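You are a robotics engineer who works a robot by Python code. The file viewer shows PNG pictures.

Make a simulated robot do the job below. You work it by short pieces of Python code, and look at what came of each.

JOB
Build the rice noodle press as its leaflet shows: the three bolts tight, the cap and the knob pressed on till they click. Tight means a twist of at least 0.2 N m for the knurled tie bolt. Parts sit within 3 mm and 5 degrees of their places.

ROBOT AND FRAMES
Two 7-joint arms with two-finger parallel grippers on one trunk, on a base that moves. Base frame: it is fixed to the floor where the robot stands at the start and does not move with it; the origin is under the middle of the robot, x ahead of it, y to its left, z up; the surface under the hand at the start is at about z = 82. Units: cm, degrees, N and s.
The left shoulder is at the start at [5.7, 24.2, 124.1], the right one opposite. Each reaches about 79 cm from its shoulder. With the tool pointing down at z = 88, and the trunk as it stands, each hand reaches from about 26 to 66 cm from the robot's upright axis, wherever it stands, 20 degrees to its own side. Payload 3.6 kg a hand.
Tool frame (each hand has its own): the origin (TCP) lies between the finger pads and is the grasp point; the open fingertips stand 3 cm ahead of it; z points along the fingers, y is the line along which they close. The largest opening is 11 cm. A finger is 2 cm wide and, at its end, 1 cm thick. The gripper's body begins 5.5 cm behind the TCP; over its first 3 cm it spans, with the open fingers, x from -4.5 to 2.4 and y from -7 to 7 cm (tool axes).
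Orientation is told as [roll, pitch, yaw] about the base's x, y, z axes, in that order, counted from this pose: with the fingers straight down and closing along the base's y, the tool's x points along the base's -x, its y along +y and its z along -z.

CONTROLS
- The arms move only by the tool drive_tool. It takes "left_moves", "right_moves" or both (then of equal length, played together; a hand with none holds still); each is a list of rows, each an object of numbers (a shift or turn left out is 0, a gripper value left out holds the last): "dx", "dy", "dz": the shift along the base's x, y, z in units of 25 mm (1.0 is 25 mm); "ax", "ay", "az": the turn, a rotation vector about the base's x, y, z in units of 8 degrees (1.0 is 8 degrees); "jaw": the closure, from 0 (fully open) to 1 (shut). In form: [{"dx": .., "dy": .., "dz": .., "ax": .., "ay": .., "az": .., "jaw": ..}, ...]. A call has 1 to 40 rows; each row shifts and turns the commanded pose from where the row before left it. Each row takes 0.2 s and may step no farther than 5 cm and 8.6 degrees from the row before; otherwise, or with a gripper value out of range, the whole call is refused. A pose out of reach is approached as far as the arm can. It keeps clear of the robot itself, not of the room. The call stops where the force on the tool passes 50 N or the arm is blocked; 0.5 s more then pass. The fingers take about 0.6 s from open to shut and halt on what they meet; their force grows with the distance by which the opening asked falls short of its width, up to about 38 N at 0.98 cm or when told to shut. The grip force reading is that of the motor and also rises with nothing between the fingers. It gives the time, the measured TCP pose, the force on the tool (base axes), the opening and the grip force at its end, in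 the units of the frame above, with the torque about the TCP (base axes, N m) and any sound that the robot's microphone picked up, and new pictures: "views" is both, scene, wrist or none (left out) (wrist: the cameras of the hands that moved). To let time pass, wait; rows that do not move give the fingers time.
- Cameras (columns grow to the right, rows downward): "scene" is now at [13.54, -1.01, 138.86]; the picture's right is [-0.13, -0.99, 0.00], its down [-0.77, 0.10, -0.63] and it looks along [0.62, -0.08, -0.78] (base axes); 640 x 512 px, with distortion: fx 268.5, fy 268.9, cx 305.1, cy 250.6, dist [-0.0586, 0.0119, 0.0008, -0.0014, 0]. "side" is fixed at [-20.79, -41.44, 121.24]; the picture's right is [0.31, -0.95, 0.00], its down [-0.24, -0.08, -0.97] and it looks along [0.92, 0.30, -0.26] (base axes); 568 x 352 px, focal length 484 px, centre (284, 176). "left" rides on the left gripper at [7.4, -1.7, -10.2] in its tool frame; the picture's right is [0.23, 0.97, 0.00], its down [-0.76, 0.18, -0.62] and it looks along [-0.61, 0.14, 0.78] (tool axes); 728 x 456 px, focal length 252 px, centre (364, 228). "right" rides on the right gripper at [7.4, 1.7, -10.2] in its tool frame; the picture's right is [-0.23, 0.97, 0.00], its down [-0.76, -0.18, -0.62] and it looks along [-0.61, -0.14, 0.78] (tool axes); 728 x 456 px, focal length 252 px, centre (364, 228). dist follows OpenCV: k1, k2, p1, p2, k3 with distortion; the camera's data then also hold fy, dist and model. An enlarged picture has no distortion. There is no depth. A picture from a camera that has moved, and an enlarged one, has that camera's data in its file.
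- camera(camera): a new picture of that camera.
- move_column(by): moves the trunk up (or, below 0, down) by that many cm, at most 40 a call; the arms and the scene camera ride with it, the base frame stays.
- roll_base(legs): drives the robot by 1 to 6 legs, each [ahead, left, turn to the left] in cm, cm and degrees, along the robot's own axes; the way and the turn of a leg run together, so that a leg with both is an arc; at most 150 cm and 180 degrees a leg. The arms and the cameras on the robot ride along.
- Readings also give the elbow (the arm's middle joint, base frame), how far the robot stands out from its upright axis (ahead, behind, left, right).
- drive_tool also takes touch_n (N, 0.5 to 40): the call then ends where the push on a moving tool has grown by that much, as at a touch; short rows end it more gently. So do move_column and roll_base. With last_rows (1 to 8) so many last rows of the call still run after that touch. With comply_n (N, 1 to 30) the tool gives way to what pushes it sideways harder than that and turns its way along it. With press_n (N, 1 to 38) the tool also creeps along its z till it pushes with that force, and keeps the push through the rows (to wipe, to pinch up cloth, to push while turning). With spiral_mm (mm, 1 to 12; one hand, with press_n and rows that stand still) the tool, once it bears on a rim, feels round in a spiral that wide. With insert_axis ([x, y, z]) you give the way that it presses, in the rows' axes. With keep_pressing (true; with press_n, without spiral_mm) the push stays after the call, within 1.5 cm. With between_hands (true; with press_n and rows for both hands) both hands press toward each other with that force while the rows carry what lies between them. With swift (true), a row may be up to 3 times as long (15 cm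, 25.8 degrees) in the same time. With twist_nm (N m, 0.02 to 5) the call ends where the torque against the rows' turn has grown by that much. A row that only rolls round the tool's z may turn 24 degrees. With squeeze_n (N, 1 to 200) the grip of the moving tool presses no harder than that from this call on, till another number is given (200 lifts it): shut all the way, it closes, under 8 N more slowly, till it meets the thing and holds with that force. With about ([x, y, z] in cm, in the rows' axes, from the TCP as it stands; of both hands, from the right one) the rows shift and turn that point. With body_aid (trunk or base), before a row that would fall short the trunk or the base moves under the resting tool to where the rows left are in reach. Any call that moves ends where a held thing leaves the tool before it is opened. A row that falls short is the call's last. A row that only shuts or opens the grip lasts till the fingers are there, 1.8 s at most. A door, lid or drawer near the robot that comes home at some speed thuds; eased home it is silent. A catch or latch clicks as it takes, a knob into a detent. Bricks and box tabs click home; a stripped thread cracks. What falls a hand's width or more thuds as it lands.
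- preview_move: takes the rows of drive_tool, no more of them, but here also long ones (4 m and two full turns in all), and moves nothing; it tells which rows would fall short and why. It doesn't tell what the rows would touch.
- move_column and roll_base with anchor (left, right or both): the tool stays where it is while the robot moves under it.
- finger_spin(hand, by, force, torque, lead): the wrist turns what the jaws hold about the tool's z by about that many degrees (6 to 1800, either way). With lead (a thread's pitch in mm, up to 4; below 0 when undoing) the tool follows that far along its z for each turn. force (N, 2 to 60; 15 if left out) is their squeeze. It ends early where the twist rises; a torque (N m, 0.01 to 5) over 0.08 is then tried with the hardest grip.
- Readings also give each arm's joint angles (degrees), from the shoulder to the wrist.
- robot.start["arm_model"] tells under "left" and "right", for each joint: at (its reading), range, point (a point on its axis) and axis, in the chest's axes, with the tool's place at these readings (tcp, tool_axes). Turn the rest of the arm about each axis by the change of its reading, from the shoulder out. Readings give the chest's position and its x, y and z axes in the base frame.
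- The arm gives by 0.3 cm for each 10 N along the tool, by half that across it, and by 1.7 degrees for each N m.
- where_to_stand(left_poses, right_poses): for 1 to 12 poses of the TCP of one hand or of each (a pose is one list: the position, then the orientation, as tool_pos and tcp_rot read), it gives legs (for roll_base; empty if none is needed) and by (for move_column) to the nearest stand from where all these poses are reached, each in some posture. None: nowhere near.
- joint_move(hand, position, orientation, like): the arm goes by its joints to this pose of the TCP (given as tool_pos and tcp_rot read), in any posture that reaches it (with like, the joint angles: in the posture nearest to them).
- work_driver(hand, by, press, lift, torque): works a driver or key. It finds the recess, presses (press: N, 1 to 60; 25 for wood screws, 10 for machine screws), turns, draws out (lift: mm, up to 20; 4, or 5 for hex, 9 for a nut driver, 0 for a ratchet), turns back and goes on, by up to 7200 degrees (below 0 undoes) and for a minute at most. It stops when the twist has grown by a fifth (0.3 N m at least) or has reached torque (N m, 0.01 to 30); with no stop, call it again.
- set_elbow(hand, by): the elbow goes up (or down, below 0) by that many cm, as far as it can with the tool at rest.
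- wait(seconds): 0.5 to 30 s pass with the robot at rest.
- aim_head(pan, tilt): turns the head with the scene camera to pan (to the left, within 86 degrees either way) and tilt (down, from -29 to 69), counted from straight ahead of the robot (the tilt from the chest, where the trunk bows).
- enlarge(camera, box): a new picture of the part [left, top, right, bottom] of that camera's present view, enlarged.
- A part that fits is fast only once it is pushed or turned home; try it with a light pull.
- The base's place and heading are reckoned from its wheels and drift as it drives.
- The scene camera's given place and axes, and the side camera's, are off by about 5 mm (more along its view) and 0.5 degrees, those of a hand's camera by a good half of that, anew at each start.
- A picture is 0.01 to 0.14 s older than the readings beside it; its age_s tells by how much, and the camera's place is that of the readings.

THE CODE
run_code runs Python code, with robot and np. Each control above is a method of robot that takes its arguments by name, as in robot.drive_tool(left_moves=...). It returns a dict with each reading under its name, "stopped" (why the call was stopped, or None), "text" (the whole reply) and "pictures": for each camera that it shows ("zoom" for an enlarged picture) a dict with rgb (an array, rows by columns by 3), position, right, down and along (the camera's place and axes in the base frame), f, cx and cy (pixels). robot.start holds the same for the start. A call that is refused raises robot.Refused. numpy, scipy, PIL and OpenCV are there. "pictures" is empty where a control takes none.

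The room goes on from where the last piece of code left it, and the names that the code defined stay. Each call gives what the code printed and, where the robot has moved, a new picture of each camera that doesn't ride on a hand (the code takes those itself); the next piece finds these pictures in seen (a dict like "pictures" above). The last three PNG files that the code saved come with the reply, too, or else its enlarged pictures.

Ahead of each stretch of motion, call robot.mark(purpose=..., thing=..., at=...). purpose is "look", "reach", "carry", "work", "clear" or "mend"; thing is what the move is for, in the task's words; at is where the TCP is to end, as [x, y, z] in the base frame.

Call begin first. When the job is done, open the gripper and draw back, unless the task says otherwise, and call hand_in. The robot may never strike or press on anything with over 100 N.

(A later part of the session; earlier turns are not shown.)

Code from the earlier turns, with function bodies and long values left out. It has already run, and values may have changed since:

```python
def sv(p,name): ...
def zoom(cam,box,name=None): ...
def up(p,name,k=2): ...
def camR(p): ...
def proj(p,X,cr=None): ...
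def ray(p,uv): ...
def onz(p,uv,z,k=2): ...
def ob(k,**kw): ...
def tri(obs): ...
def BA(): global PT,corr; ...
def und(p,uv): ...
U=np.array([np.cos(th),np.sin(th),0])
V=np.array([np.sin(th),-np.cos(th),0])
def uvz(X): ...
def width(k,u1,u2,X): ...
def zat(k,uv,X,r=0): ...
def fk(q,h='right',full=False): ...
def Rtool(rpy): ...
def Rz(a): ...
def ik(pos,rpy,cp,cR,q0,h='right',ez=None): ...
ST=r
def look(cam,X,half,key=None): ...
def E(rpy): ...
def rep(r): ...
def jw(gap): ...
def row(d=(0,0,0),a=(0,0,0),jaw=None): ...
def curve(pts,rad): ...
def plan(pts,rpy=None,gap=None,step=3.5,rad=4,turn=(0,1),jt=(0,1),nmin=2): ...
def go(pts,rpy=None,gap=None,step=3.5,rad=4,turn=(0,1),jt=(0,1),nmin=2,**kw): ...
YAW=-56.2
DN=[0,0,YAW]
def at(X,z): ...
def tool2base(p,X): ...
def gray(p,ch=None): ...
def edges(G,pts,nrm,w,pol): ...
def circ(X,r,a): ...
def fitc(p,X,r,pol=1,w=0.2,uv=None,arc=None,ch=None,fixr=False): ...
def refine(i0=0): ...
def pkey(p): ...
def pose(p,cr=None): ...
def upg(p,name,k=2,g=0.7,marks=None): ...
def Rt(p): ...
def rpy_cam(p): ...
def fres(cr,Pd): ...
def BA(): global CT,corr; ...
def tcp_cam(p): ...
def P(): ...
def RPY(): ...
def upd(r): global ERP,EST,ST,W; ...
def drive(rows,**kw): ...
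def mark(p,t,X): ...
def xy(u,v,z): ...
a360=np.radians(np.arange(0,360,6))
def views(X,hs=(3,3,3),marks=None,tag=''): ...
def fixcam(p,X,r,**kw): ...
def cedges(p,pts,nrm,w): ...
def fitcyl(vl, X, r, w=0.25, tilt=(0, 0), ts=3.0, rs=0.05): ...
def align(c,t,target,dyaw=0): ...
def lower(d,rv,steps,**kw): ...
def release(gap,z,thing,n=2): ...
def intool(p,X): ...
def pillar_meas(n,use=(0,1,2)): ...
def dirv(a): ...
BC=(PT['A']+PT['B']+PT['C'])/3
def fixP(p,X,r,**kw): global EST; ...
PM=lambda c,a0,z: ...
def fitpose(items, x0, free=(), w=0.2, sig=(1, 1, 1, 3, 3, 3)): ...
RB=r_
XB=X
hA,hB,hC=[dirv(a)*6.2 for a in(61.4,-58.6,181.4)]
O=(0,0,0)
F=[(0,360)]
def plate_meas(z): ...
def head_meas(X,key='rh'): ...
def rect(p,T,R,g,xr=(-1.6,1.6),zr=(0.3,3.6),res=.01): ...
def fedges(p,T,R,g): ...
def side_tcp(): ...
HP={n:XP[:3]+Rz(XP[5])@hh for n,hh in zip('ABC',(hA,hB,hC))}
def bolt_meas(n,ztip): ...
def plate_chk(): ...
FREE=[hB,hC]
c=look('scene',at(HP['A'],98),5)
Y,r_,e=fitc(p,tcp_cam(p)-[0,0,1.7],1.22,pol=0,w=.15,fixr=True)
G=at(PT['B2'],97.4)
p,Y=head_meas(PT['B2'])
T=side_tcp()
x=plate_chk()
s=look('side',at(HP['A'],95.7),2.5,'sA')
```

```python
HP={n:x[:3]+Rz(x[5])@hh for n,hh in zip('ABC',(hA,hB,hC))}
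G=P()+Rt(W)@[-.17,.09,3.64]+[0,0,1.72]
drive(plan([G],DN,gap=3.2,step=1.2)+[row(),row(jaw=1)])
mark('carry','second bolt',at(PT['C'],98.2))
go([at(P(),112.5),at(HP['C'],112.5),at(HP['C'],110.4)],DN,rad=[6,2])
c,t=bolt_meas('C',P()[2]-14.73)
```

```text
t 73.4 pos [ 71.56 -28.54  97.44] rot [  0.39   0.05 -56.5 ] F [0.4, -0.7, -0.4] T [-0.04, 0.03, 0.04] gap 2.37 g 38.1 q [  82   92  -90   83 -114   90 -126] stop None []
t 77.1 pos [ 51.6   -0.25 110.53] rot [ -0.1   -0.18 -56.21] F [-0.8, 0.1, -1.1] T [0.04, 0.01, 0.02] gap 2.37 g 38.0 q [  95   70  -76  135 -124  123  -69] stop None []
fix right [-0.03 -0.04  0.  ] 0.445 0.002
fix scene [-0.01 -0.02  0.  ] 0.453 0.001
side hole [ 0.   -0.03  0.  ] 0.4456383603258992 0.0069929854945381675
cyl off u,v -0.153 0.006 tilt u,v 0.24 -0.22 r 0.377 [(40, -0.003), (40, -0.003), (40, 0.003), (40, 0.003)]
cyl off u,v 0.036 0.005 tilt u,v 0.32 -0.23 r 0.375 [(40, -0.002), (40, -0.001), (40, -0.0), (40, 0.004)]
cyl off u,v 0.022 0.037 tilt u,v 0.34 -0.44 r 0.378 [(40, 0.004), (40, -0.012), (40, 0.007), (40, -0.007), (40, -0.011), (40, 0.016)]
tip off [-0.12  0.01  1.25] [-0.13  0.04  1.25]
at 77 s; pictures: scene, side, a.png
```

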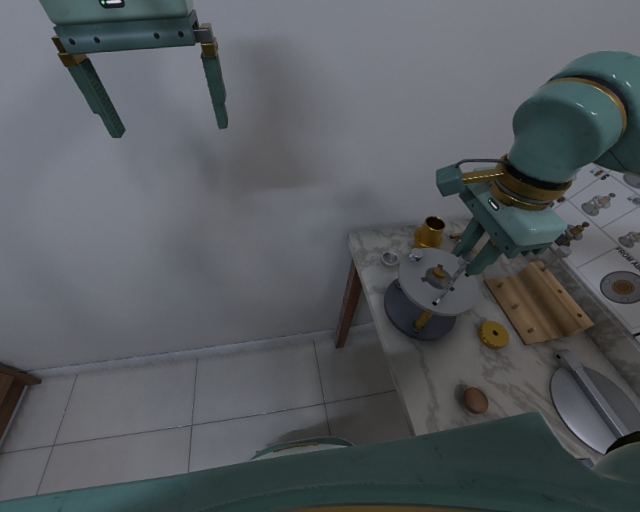

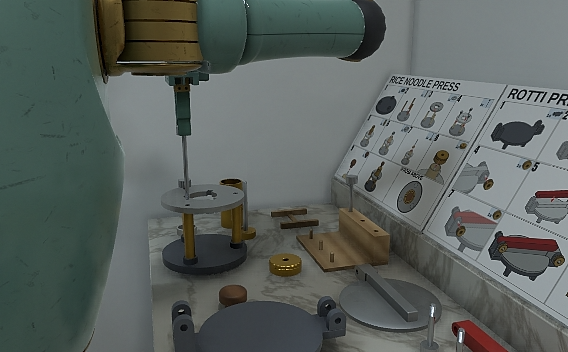

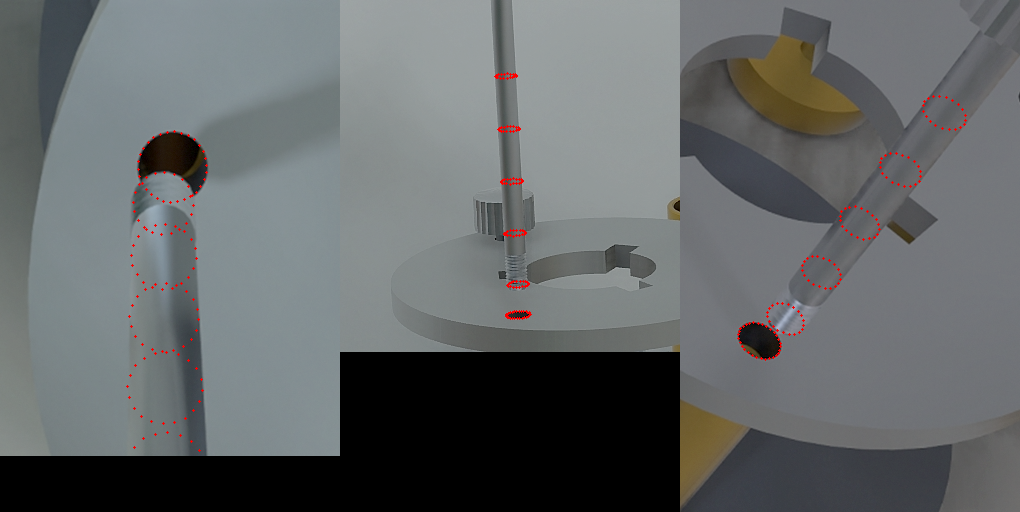

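```python
lower(U*.08-V*.025,np.zeros(3),[.4,.4,.3,.3,.3,.3,.35]+[.5]*17+[.4,.3,.25,.2,.15,.12,.12,.12,.12],touch_n=3)
FREE=[hB]; x=plate_chk()
s=look('side',at(HP['C'],95.7),3.5); upg(s,'a.png',1)
```

```text
t 83.8 pos [51.47 -0.14 98.25] rot [ -0.13  -0.18 -56.1 ] F [-1.2, -1.3, -1.3] T [0.03, 0.02, 0.0] gap 2.37 g 37.9 q [  77   70  -84  134 -136  104  -60] stop stopped in row 31 (right hand): the force on the tool changed by as much as was asked; the commanded pose now lies on the row's line, as far along as the tool got ["stopped in row 31 (right hand): the force on the tool changed by as much as was asked; the commanded pose now lies on the row's line, as far along as the tool got"]
fix scene [ 0.   -0.02  0.  ] 8.193 0.007
fit [(171, 0.009), (83, 0.008), (45, 0.005), (19, 0.038), (98, 0.011), (102, 0.015)]
plate [ 0.01  0.01 94.56] [ 0.06 -0.08 -0.11]
at 84 s; pictures: scene, side, a.png
```

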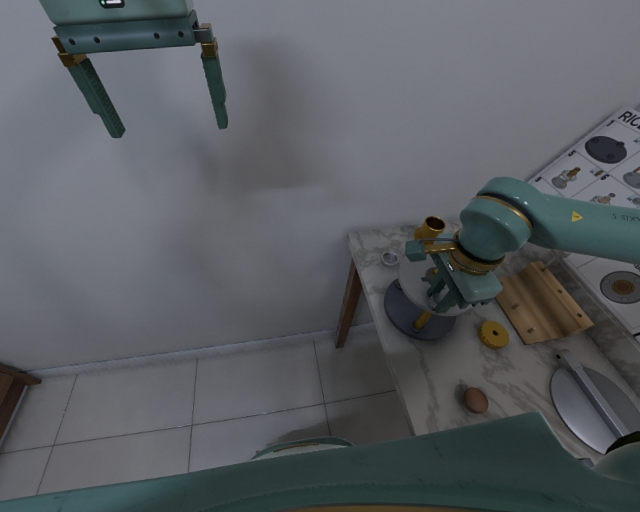

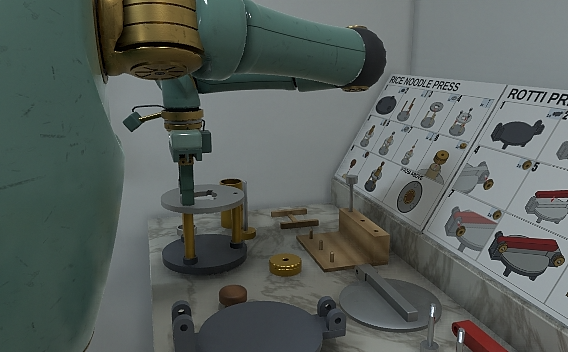

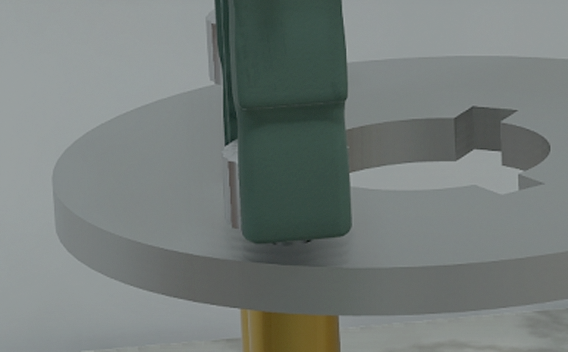

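```python
print(ST['right_elbow'])
release(4.2,100.8,'second bolt')
G=at(PT['B1'],97.4); mark('reach','third bolt',G)
go([at(P(),103)+V*2,at(G,103),at(G,99.3)],DN,rad=3)
p,Y=head_meas(PT['B1']); T=side_tcp(); print(T,P(),tcp_cam(p),ST['right_elbow'])
x=plate_chk()
s=look('side',at(HP['C'],95.7),2.5,'sC'); upg(s,'b.png',1,marks=[circ(at(PT['C'],z),1.22,a360) for z in(95.05,96.47)])
upg(p,'a.png',1,marks=[circ(Y,1.22,a360)])
```

```text
[52.03, -28.87, 119.86]
t 85.1 pos [ 51.58  -0.12 100.85] rot [ -0.05  -0.19 -56.14] F [-0.7, -0.1, 0.0] T [0.03, -0.03, 0.01] gap 4.2 g 0.0 q [  80   71  -82  136 -133  108  -62] stop None []
t 88.3 pos [ 76.55 -25.19  99.2 ] rot [ -0.21  -0.02 -56.08] F [0.6, -1.0, -0.7] T [-0.03, 0.02, -0.01] gap 4.2 g 0.2 q [  76   81  -77   70 -121  100 -132] stop None []
head [0.02 0.07 0.  ] 1.2182316154079382 0.018942079023691494 [0.04 0.06 3.48]
finger edges [-0.08 -0.04 -0.03]
[ 76.58 -25.24  99.23] [ 76.55 -25.19  99.2 ] [ 76.51 -25.16  99.16] [48.98, -33.36, 121.86]
fix scene [ 0.01 -0.01  0.  ] 8.193 0.006
fit [(175, 0.008), (83, 0.007), (45, 0.011), (45, 0.003), (120, 0.019), (129, 0.012)]
plate [ 0.02  0.02 94.56] [ 0.01 -0.11 -0.  ]
at 88 s; pictures: scene, side, b.png, a.png
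```

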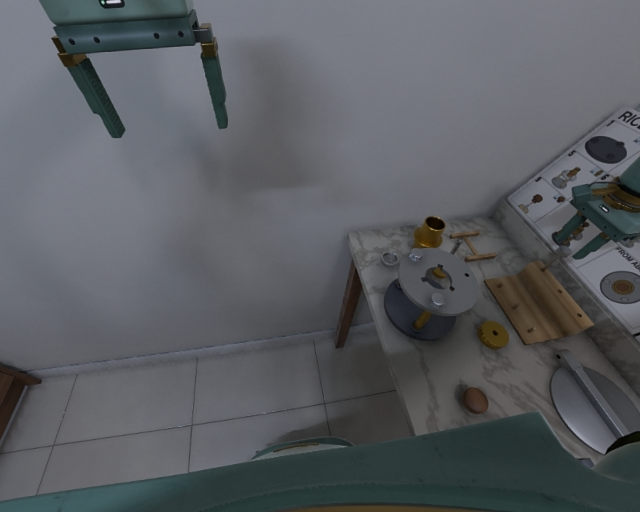

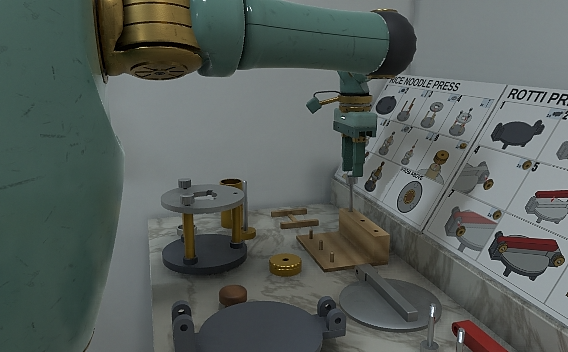

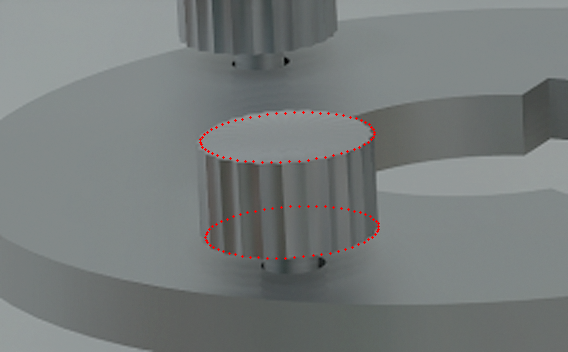

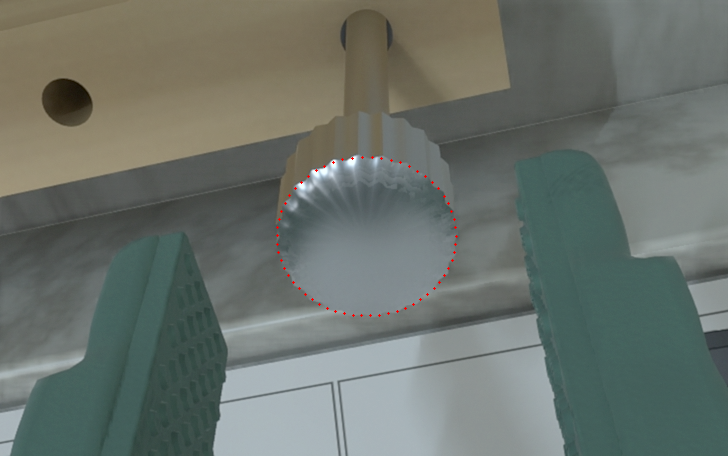

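```python
HP={n:x[:3]+Rz(x[5])@hh for n,hh in zip('ABC',(hA,hB,hC))}
G=P()+Rt(W)@[.02,.05,3.53]+[0,0,1.83]
drive(plan([G],DN,gap=3.2,step=1.2)+[row(),row(jaw=1)])
mark('carry','third bolt',at(PT['B'],98.3))
go([at(P(),112.6),at(HP['B'],112.6),at(HP['B'],110.5)],DN,rad=[6,2])
c,t=bolt_meas('B',P()[2]-14.85)
p=look('right',P()-[0,0,1.83],3); Y,r_,e=fitc(p,tcp_cam(p)-[0,0,1.83],1.22,pol=0,w=.15,fixr=True); print(intool(p,Y),e)
```

```text
t 89.6 pos [ 76.56 -25.18  97.54] rot [  0.23   0.18 -55.91] F [0.6, -0.2, -0.3] T [-0.01, 0.03, 0.01] gap 2.38 g 38.0 q [  74   80  -78   70 -119   96 -131] stop None []
t 93.0 pos [ 60.91  -5.46 110.48] rot [ -0.18  -0.05 -56.63] F [0.1, 0.2, -0.6] T [0.0, 0.0, -0.02] gap 2.38 g 37.8 q [  91   77  -74  118 -130  125  -94] stop None []
fix right [ 0.05 -0.02  0.  ] 0.445 0.001
fix scene [-0.   -0.04  0.  ] 0.453 0.001
side hole [ 0.   -0.03  0.  ] 0.4484870896452359 0.005323389279022622
cyl off u,v -0.235 -0.006 tilt u,v 0.68 -0.31 r 0.374 [(40, -0.003), (40, -0.004), (40, 0.007), (40, 0.008)]
cyl off u,v 0.011 0.003 tilt u,v 0.92 -0.27 r 0.372 [(40, -0.001), (40, -0.003), (40, 0.001), (40, 0.006)]
cyl off u,v 0.01 0.026 tilt u,v 0.83 -0.43 r 0.375 [(40, -0.001), (40, -0.015), (40, 0.005), (40, -0.0), (40, -0.007), (40, 0.016)]
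tip off [-0.22 -0.    1.07] [-0.23  0.02  1.07]
[-0.04 -0.01  1.83] 0.014619163839030058
at 93 s; pictures: scene, side, a.png
```

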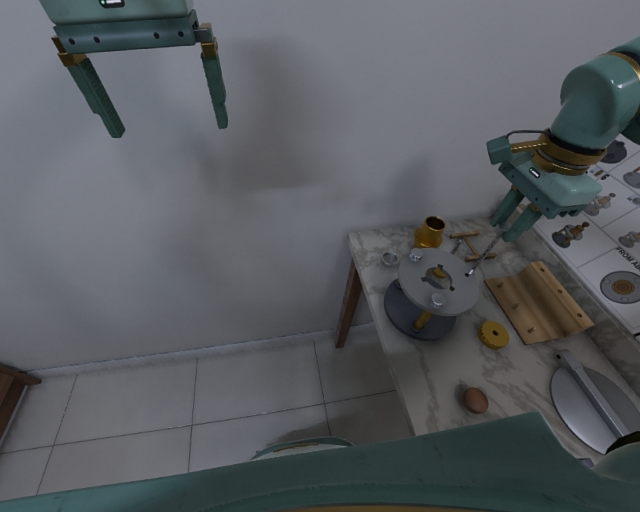

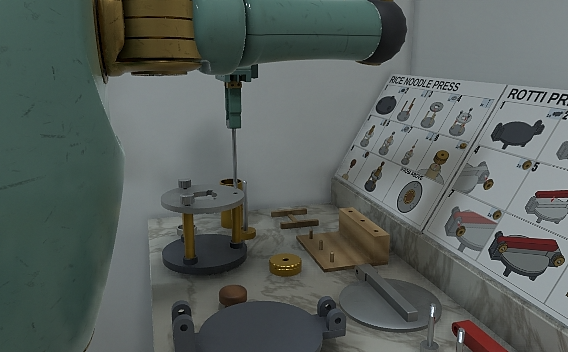

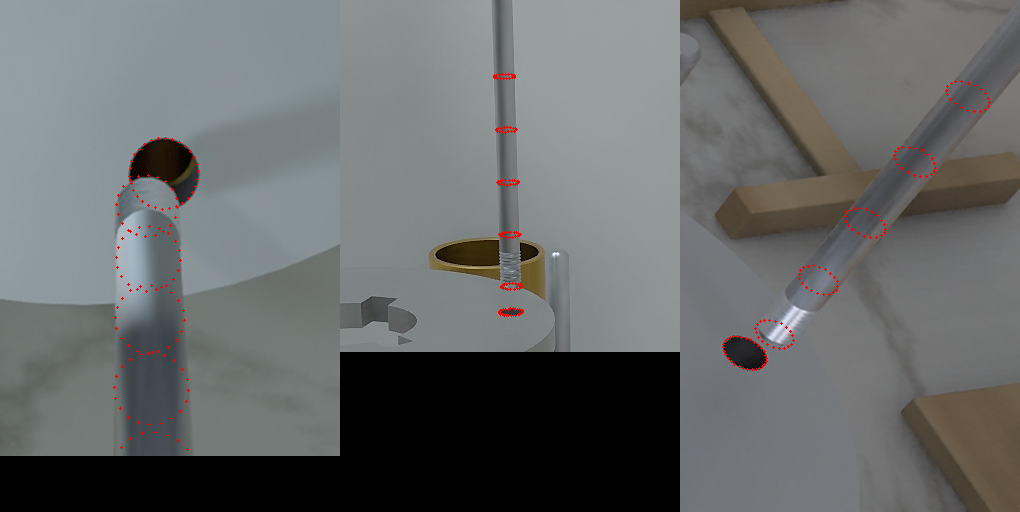

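```python
d,rv=align(at(HP['B'],c[2])-U*.22+V*.01,U[:2]*.72-V[:2]*.22,HP['B']-U*.03-V*.02); lower(d,rv,[.4,.35])
c,t=bolt_meas('B',P()[2]-14.85)
```

```text
t 93.6 pos [ 60.97  -5.48 109.67] rot [  0.65   0.35 -56.16] F [-0.7, -0.1, -1.0] T [0.01, 0.02, 0.01] gap 2.38 g 37.9 q [  90   78  -74  119 -129  122  -92] stop None []
fix right [-0.08 -0.06  0.  ] 0.445 0.001
fix scene [ 0.   -0.02  0.  ] 0.451 0.002
side hole [-0.   -0.02  0.  ] 0.44331791057471004 0.0077227044673126855
cyl off u,v -0.03 -0.074 tilt u,v -0.05 0.13 r 0.377 [(40, -0.006), (40, -0.006), (40, 0.008), (40, 0.007)]
cyl off u,v 0.023 0.005 tilt u,v 0.03 0.14 r 0.371 [(40, 0.001), (40, -0.0), (40, 0.001), (40, 0.0)]
cyl off u,v 0.023 0.02 tilt u,v -0.08 0.03 r 0.375 [(40, 0.001), (40, -0.01), (40, 0.003), (40, -0.007), (40, -0.001), (40, 0.018)]
tip off [-0.01 -0.07  0.26] [-0.01 -0.05  0.26]
at 94 s; pictures: scene, side, a.png
```

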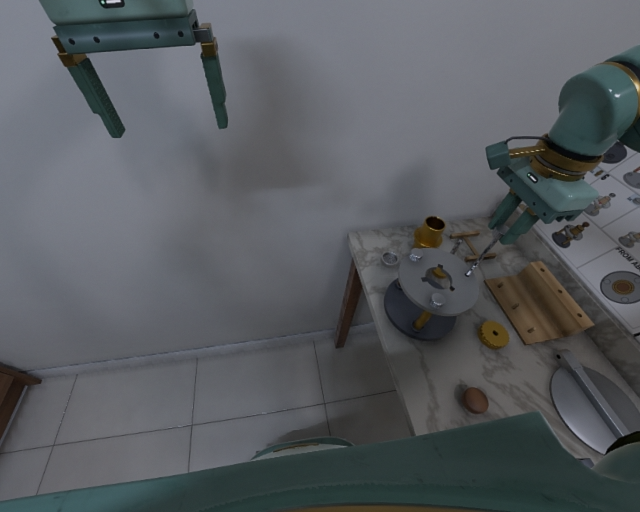

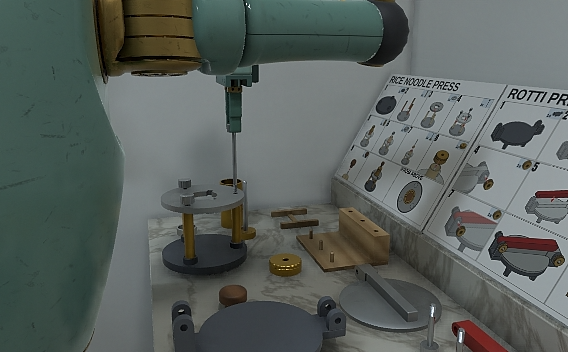

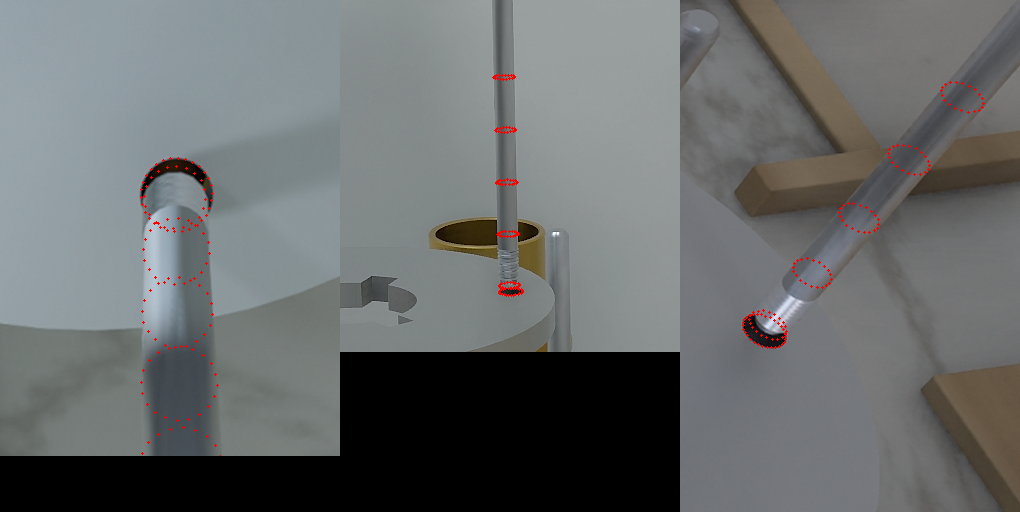

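```python
lower(-U*.01+V*.02,np.zeros(3),[.2,.25,.3,.3,.35]+[.5]*17+[.4,.35,.25,.2,.15,.12,.12,.12,.12],touch_n=3)
s=look('side',at(HP['B'],95.7),3.5); upg(s,'a.png',1)
print(ST['text'])
```

```text
t 100.1 pos [60.89 -5.43 98.32] rot [  0.54   0.29 -56.21] F [-2.2, 1.0, -1.7] T [0.01, 0.03, -0.06] gap 2.38 g 37.3 q [  74   78  -78  118 -130  100  -81] stop stopped in row 30 (right hand): the force on the tool changed by as much as was asked; the commanded pose now lies on the row's line, as far along as the tool got ["stopped in row 30 (right hand): the force on the tool changed by as much as was asked; the commanded pose now lies on the row's line, as far along as the tool got"]
time_s: 100.1
left_tool_pos: [41.08, 38.8, 127.48]
left_tcp_rot: [0.0, 0.0, 32.8]
left_force: [0.4, -0.9, -0.3]
left_wrist_torque: [-0.02, 0.01, 0.0]
left_finger_gap: 11.02
left_grasp_force: 0.0
left_joint angles: [132.6, 23.9, -100.9, 86.5, 163.7, -119.6, 102.2]
left_elbow: [15.06, 50.37, 141.45]
right_tool_pos: [60.91, -5.49, 98.34]
right_tcp_rot: [0.5, 0.3, -56.1]
right_force: [-2.2, 1.0, -1.7]
right_wrist_torque: [0.01, 0.03, -0.06]
right_finger_gap: 2.38
right_grasp_force: 37.3
right_joint angles: [73.6, 77.9, -78.0, 118.4, -129.5, 99.6, -81.2]
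right_elbow: [49.67, -32.1, 121.1]
right joints allow a turn about the tool's z of: [260.0, -90.0]
trunk travel left (down, up): [-35.6, 40.7]
robot x, y, heading: [8.47, 5.35, 32.6]
stands out: [51.1, 31.9, 41.1, 60.8]
chest position: [11.47, 7.4, 124.17]
chest axes: [[0.8375, 0.5368, -0.1025], [-0.5396, 0.8419, 0.0], [0.0863, 0.0553, 0.9947]]
head pan, tilt: [-7.4, 51.2]
stopped in row 30 (right hand): the force on the tool changed by as much as was asked; the commanded pose now lies on the row's line, as far along as the tool got
at 100 s; pictures: scene, side, a.png
```

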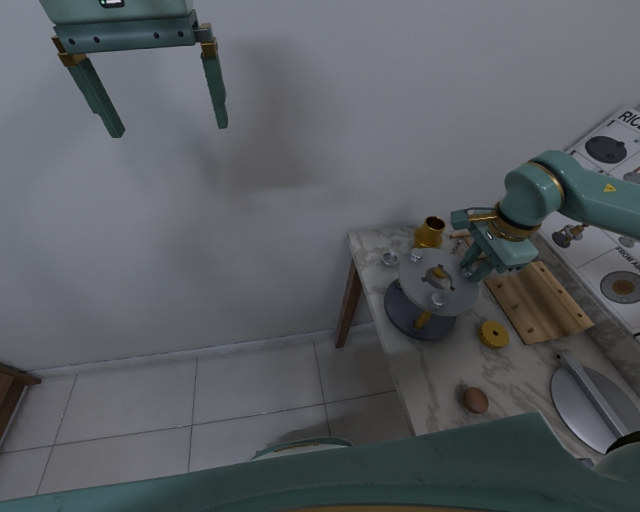

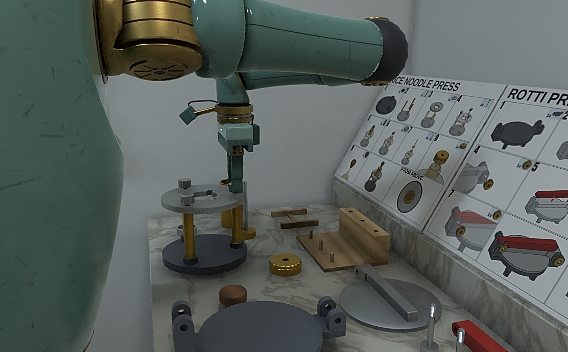

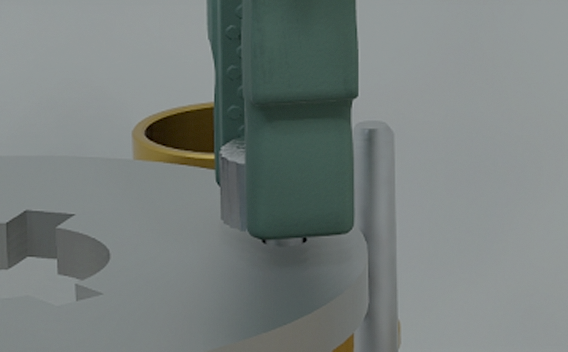

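```python
mark('work','third bolt',at(P(),97.8))
upd(robot.finger_spin(hand='right',by=720,force=15,torque=0.3,lead=1.25))
s=look('side',at(HP['B'],95.7),2.5,'sB'); upg(s,'a.png',1.5,marks=[circ(at(PT['B'],z),1.22,a360) for z in(95.05,96.47)])
upg(look('right',P()-[0,0,1.83],3),'b.png',1)
```

```text
t 125.1 pos [60.95 -5.49 98.23] rot [ -1.03   0.1  123.32] F [0.2, -0.3, 0.3] T [0.0, -0.01, 0.01] gap 3.81 g 0.0 q [  46   74  -47  119 -139  110   94] stop None ['fingers rolled: 720.0', 'strokes: 5']
at 125 s; pictures: scene, side, a.png, b.png
```

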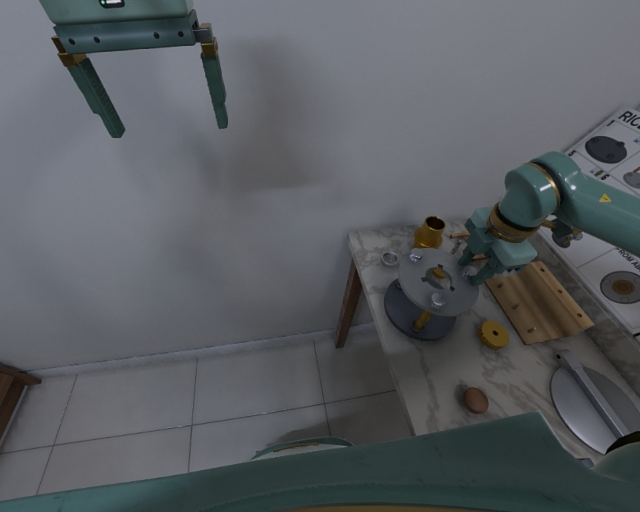

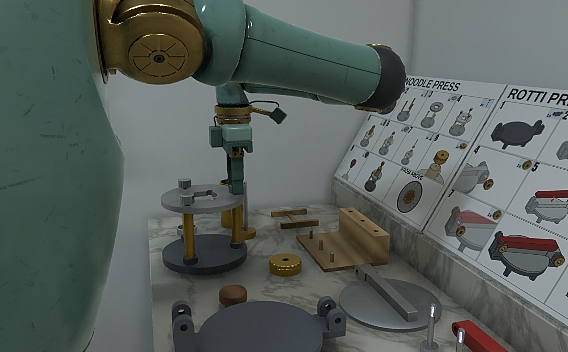

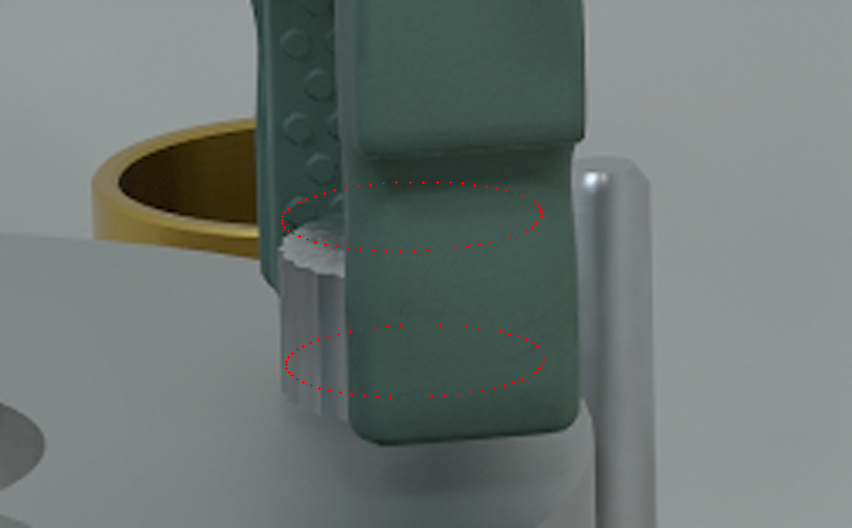

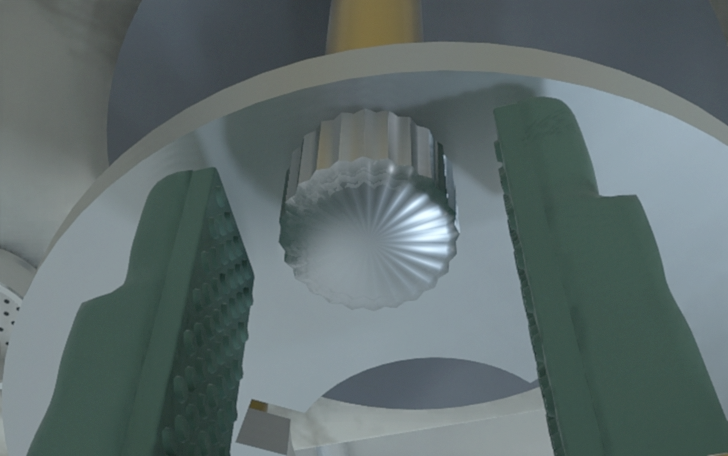

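```python
print(ST['right_elbow'])
upd(robot.finger_spin(hand='right',by=1080,force=15,torque=0.3,lead=1.25))
print(ST['right_elbow'])
s=look('side',at(BC,89.5),8.5,'sB'); upg(s,'a.png',2,marks=[circ(at(PT['B'],z),1.22,a360) for z in(94.56,95.98)]+[circ(at(PT[n],96.47),1.22,a360) for n in 'AC']+[circ(at(BC,94.56),7.755,a360)]+[circ(at(PT[n],84.7),1.35,a360) for n in 'ABC'])
upg(look('right',P()-[0,0,1.83],3),'b.png',1)
```

```text
[49.17, -32.45, 117.29]
t 166.6 pos [60.91 -5.45 97.94] rot [ -0.12   0.11 108.5 ] F [-0.1, 0.4, 0.9] T [-0.01, 0.02, -0.01] gap 3.79 g 0.1 q [  43   73  -43  118 -141  113  106] stop the twist at the wrist rose to the torque asked for ['fingers rolled: 728.0', 'strokes: 7', 'stopped: the twist at the wrist rose to the torque asked for']
[49.0, -31.9, 116.62]
at 167 s; pictures: scene, side, a.png, b.png
```

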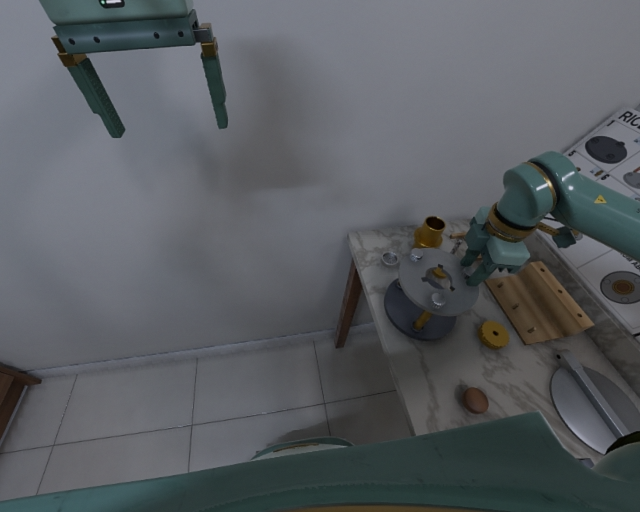

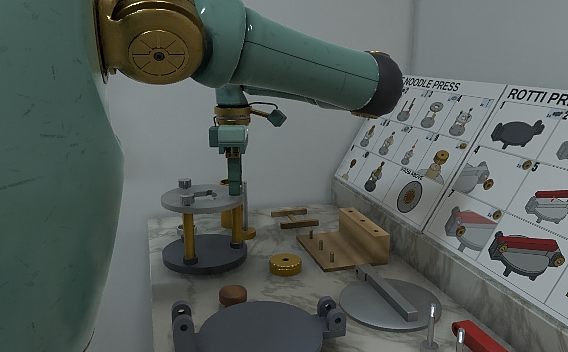

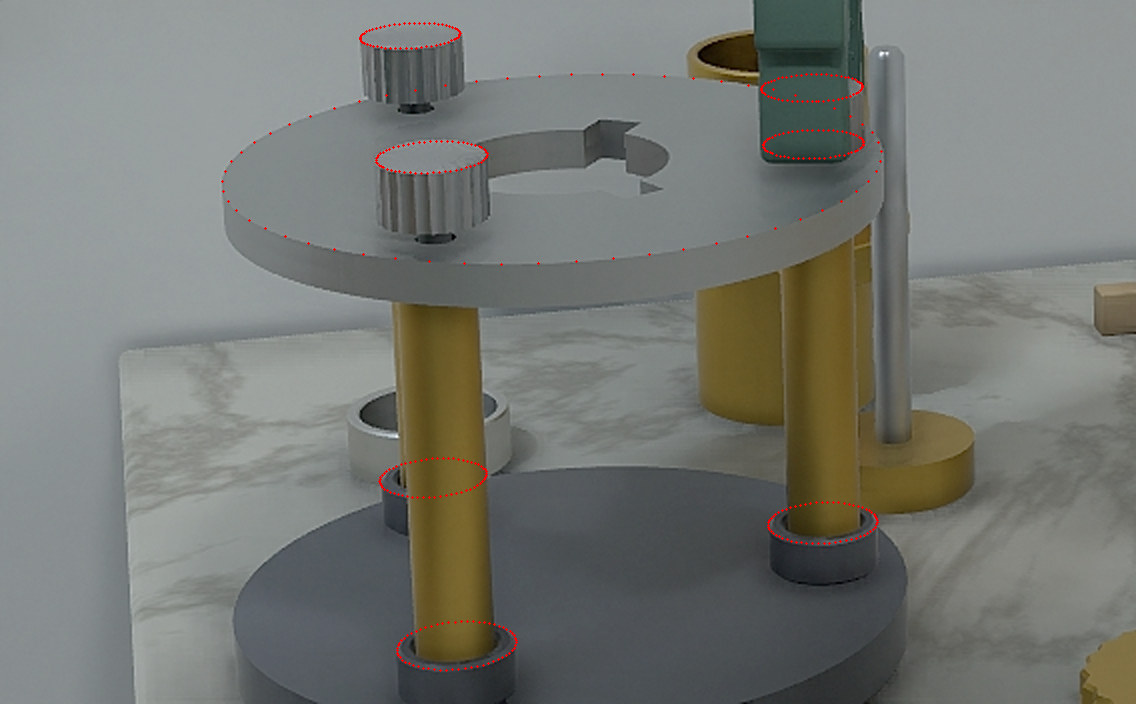

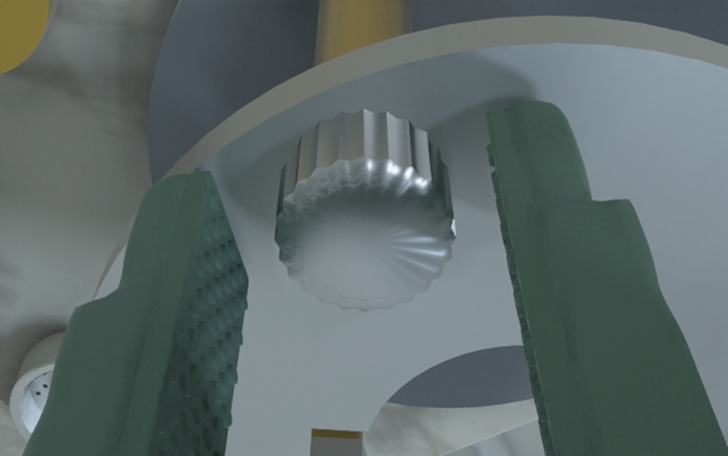

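```python
def plan_y(pts,dyaw,gap=None,step=3.5,rad=3,turn=(0,1),jt=(0,1)):
    # like plan, but with a given signed yaw change, ending upright
    C=curve([P()]+list(pts),rad); s=np.r_[0,np.cumsum(np.linalg.norm(np.diff(C,axis=0),axis=1))]; e0=RPY()
    for n in range(2,41):
        t=(np.arange(n)+.5); ramp=min(2,n/2); v=np.minimum(1,np.minimum(t,n-t)/ramp); f=np.r_[0,np.cumsum(v)]/v.sum()
        g=np.clip((f-turn[0])/(turn[1]-turn[0]),0,1)
        if np.diff(f).max()*s[-1]<=step and np.diff(g).max()*abs(dyaw)<=8.5: break
    Q=np.array([np.interp(f*s[-1],s,C[:,k]) for k in range(3)]).T
    Rs=[E([e0[0]*(1-a),e0[1]*(1-a),e0[2]+dyaw*a]) for a in g]
    j=np.clip((f-jt[0])/(jt[1]-jt[0]),0,1); j0=jw(ST['right_finger_gap'])
    return [row(Q[i+1]-Q[i],(Rs[i+1]*Rs[i].inv()).as_rotvec(degrees=True),None if gap is None or j[i+1]==0 else j0+(jw(gap)-j0)*j[i+1]) for i in range(n)]
mark('reach','second bolt',at(PT['C'],98.35))
drive(plan_y([at(P(),101.5),at(PT['C'],101.5),at(PT['C'],100.0)],(YAW-RPY()[2])%360,rad=1.5))
p,Y=head_meas(at(PT['C'],96.47)); T=side_tcp(); print(T,P(),tcp_cam(p),ST['right_elbow']); upg(p,'a.png',1,marks=[circ(Y,1.22,a360)])
s=look('side',at(HP['B'],95.7),2.5,'sB'); upg(s,'b.png',1,marks=[circ(at(PT['B'],z),1.22,a360) for z in(94.56,95.98)])
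```

```text
t 172.0 pos [ 51.51  -0.17 100.03] rot [ -0.26   0.04 -56.23] F [-0.1, -0.4, 0.5] T [-0.02, -0.03, -0.02] gap 3.79 g 0.0 q [  68   70  -71  135 -138  112  -64] stop None []
head [0.04 0.12 0.  ] 1.2190786355504661 0.015361323682465344 [-0.03  0.05  3.51]
finger edges [ 0.01 -0.21  0.09]
[51.57 -0.26 99.94] [ 51.51  -0.17 100.03] [51.52 -0.16 99.98] [52.01, -28.93, 118.83]
at 172 s; pictures: scene, side, a.png, b.png
```

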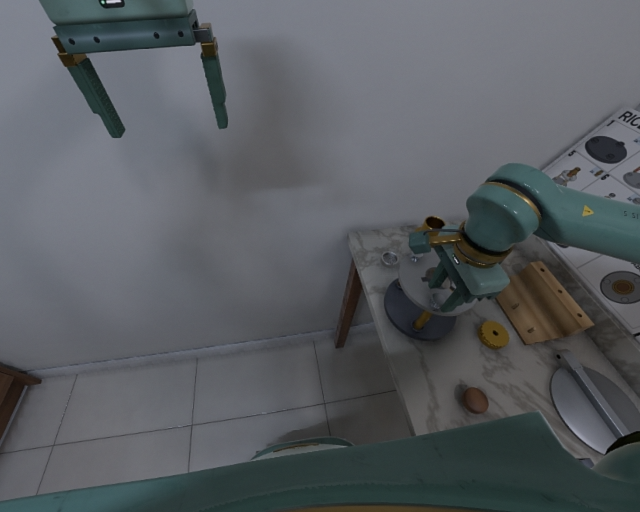

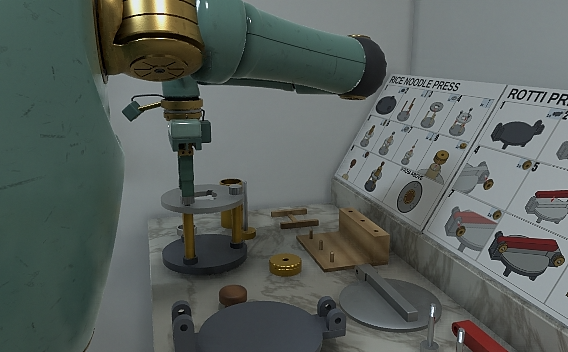

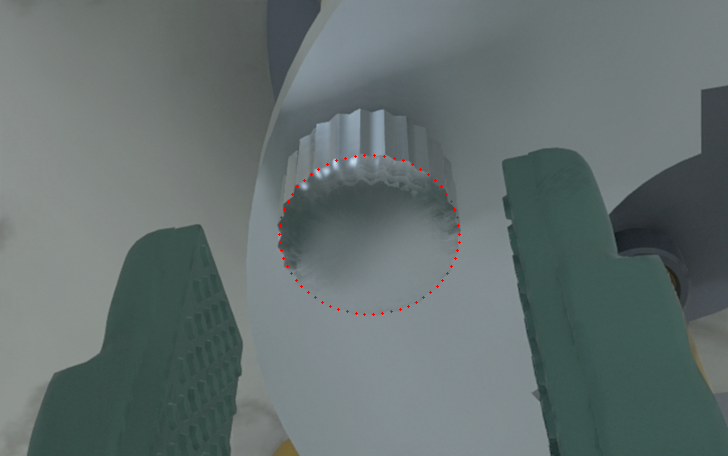

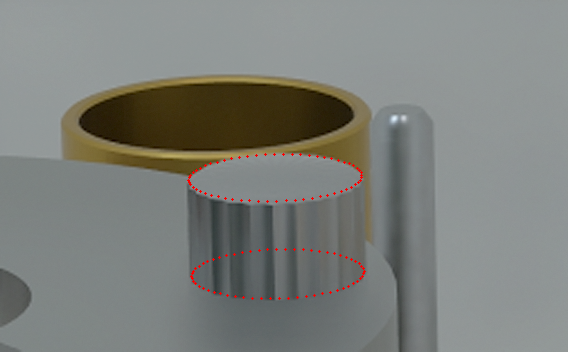

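```python
go([P()+Rt(W)@[-.02,.05,3.49]+[0,0,1.85]],DN,gap=3.3,step=1.2)
mark('work','second bolt',at(P(),97.85))
upd(robot.finger_spin(hand='right',by=1800,force=15,torque=0.3,lead=1.25))
print(ST['right_elbow'])
def asm_view(tops):
    s=look('side',at(BC,89.5),8.5,'sB'); upg(s,'a.png',1.5,marks=[circ(at(PT[n],z),1.22,a360) for n,z in zip('ABC',tops)]+[circ(at(BC,94.56),7.755,a360)]+[circ(at(PT[n],84.7),1.35,a360) for n in 'ABC'])
asm_view((96.47,95.98,95.98))
```

```text
t 172.8 pos [51.53 -0.21 98.42] rot [ -0.06  -0.11 -56.26] F [-0.2, -0.1, -0.6] T [-0.02, -0.04, -0.01] gap 3.31 g 0.1 q [  66   70  -72  135 -139  109  -63] stop None []
t 236.6 pos [51.65 -0.36 97.94] rot [  0.14   0.19 172.19] F [0.4, 0.4, 0.6] T [0.0, -0.01, 0.01] gap 3.86 g 0.0 q [  54   68  -60  134 -145  115   64] stop the twist at the wrist rose to the torque asked for ['fingers rolled: 1449.0', 'strokes: 11', 'stopped: the twist at the wrist rose to the torque asked for']
[50.86, -28.92, 115.92]
at 237 s; pictures: scene, side, a.png
```

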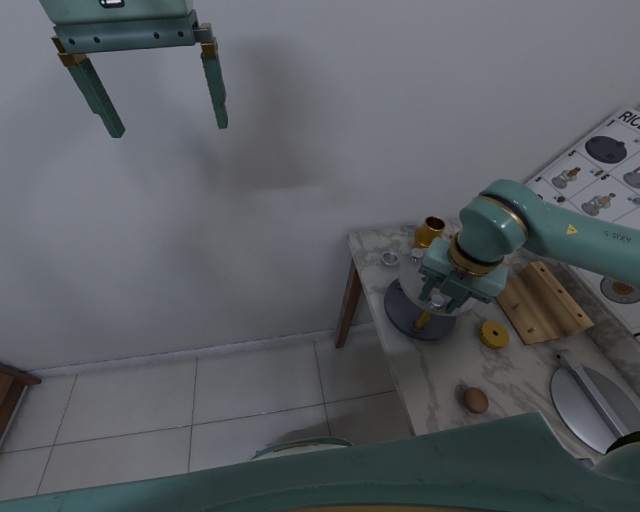

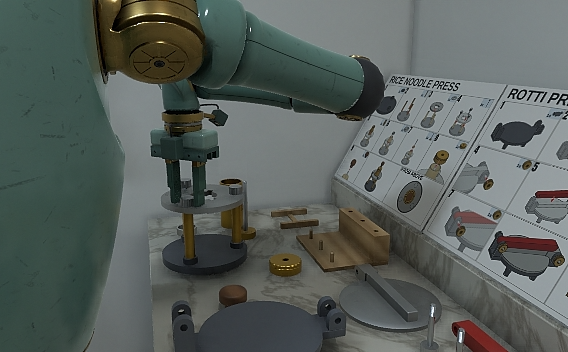

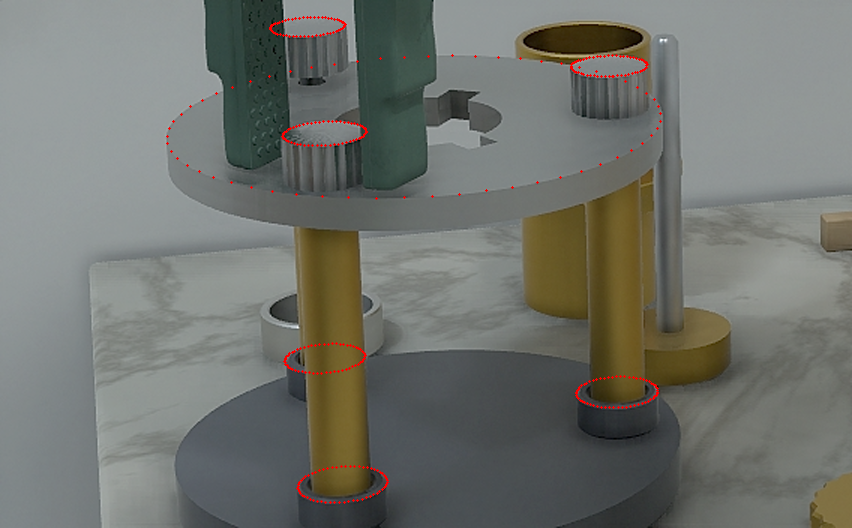

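```python
mark('reach','first bolt',at(PT['A'],98.35))
drive(plan_y([at(P(),101.5),at(PT['A'],101.5),at(PT['A'],100.0)],(YAW-RPY()[2])%360,rad=1.5))
p,Y=head_meas(at(PT['A'],96.47)); T=side_tcp(); print(T,P(),tcp_cam(p),ST['right_elbow']); upg(p,'a.png',1,marks=[circ(Y,1.22,a360)])
```

```text
t 240.8 pos [60.64  5.49 99.89] rot [ -0.05   0.38 -56.2 ] F [0.6, 0.2, 0.5] T [0.01, -0.04, -0.01] gap 3.86 g 0.0 q [  81   58  -81  111 -133  108  -74] stop None []
head [0.02 0.03 0.  ] 1.2184468069680947 0.015508464631687757 [-0.25 -0.03  3.38]
finger edges [ 0.1  -0.13 -0.05]
[60.65  5.47 99.94] [60.64  5.49 99.89] [60.61  5.55 99.85] [55.6, -23.18, 119.89]
at 241 s; pictures: scene, side, a.png
```

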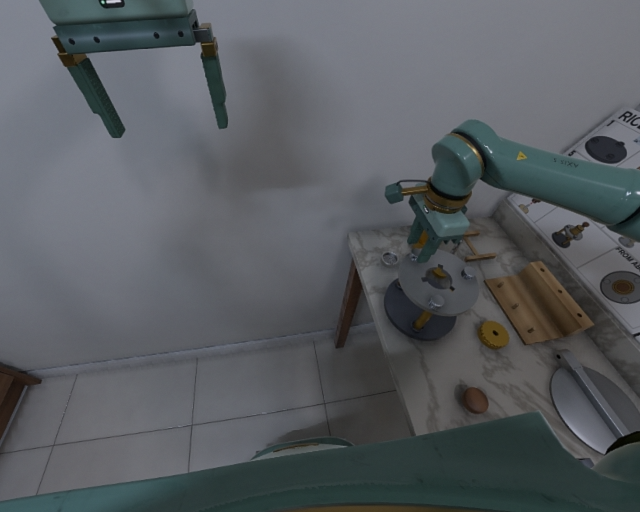

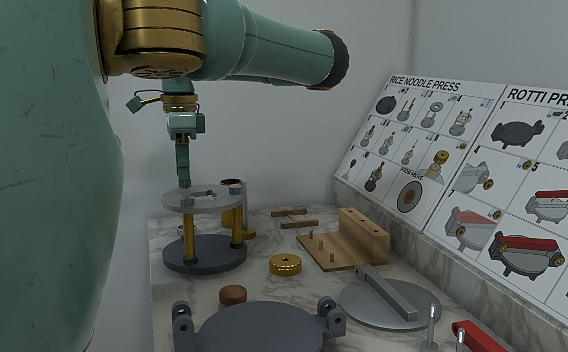

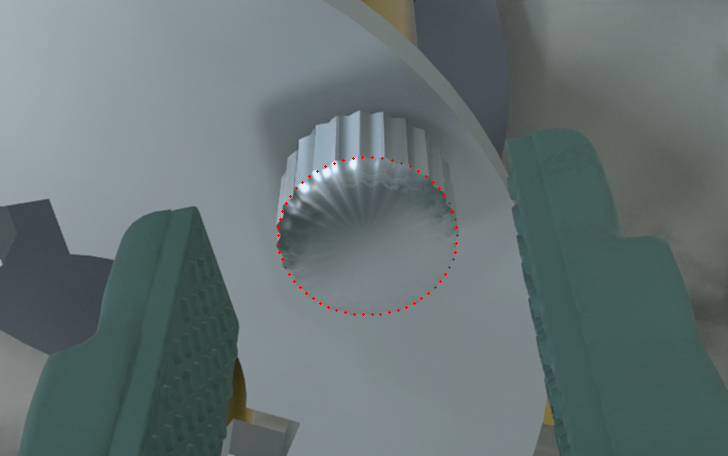

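```python
go([P()+Rt(W)@[-.26,-.03,3.42]+[0,0,1.85]],DN,gap=3.3,step=1.2)
p=look('right',P()-[0,0,1.85],3); Y,r_,e=fitc(p,tcp_cam(p)-[0,0,1.85],1.22,pol=0,w=.2,fixr=True); o=intool(p,Y); print(o,e)
if np.linalg.norm(o[:2])<.12:
    mark('work','first bolt',at(P(),97.85))
    upd(robot.finger_spin(hand='right',by=1800,force=15,torque=0.3,lead=1.25))
    print(ST['right_elbow'])
asm_view((95.98,95.98,95.98))
```

```text
t 241.5 pos [60.79  5.27 98.37] rot [ -0.32  -0.22 -56.18] F [1.2, 0.3, -0.1] T [0.01, -0.03, -0.02] gap 3.31 g 0.0 q [  80   58  -82  110 -134  106  -73] stop None []
[0.05 0.04 1.85] 0.01823022676883823
t 305.8 pos [60.74  5.21 97.88] rot [  0.12  -0.67 134.76] F [-0.8, 0.3, 0.5] T [0.01, -0.01, -0.01] gap 3.76 g 0.2 q [  68   57  -68  110 -142  114   90] stop the twist at the wrist rose to the torque asked for ['fingers rolled: 1480.0', 'strokes: 11', 'stopped: the twist at the wrist rose to the torque asked for']
[54.37, -23.12, 115.77]
at 306 s; pictures: scene, side, a.png
```

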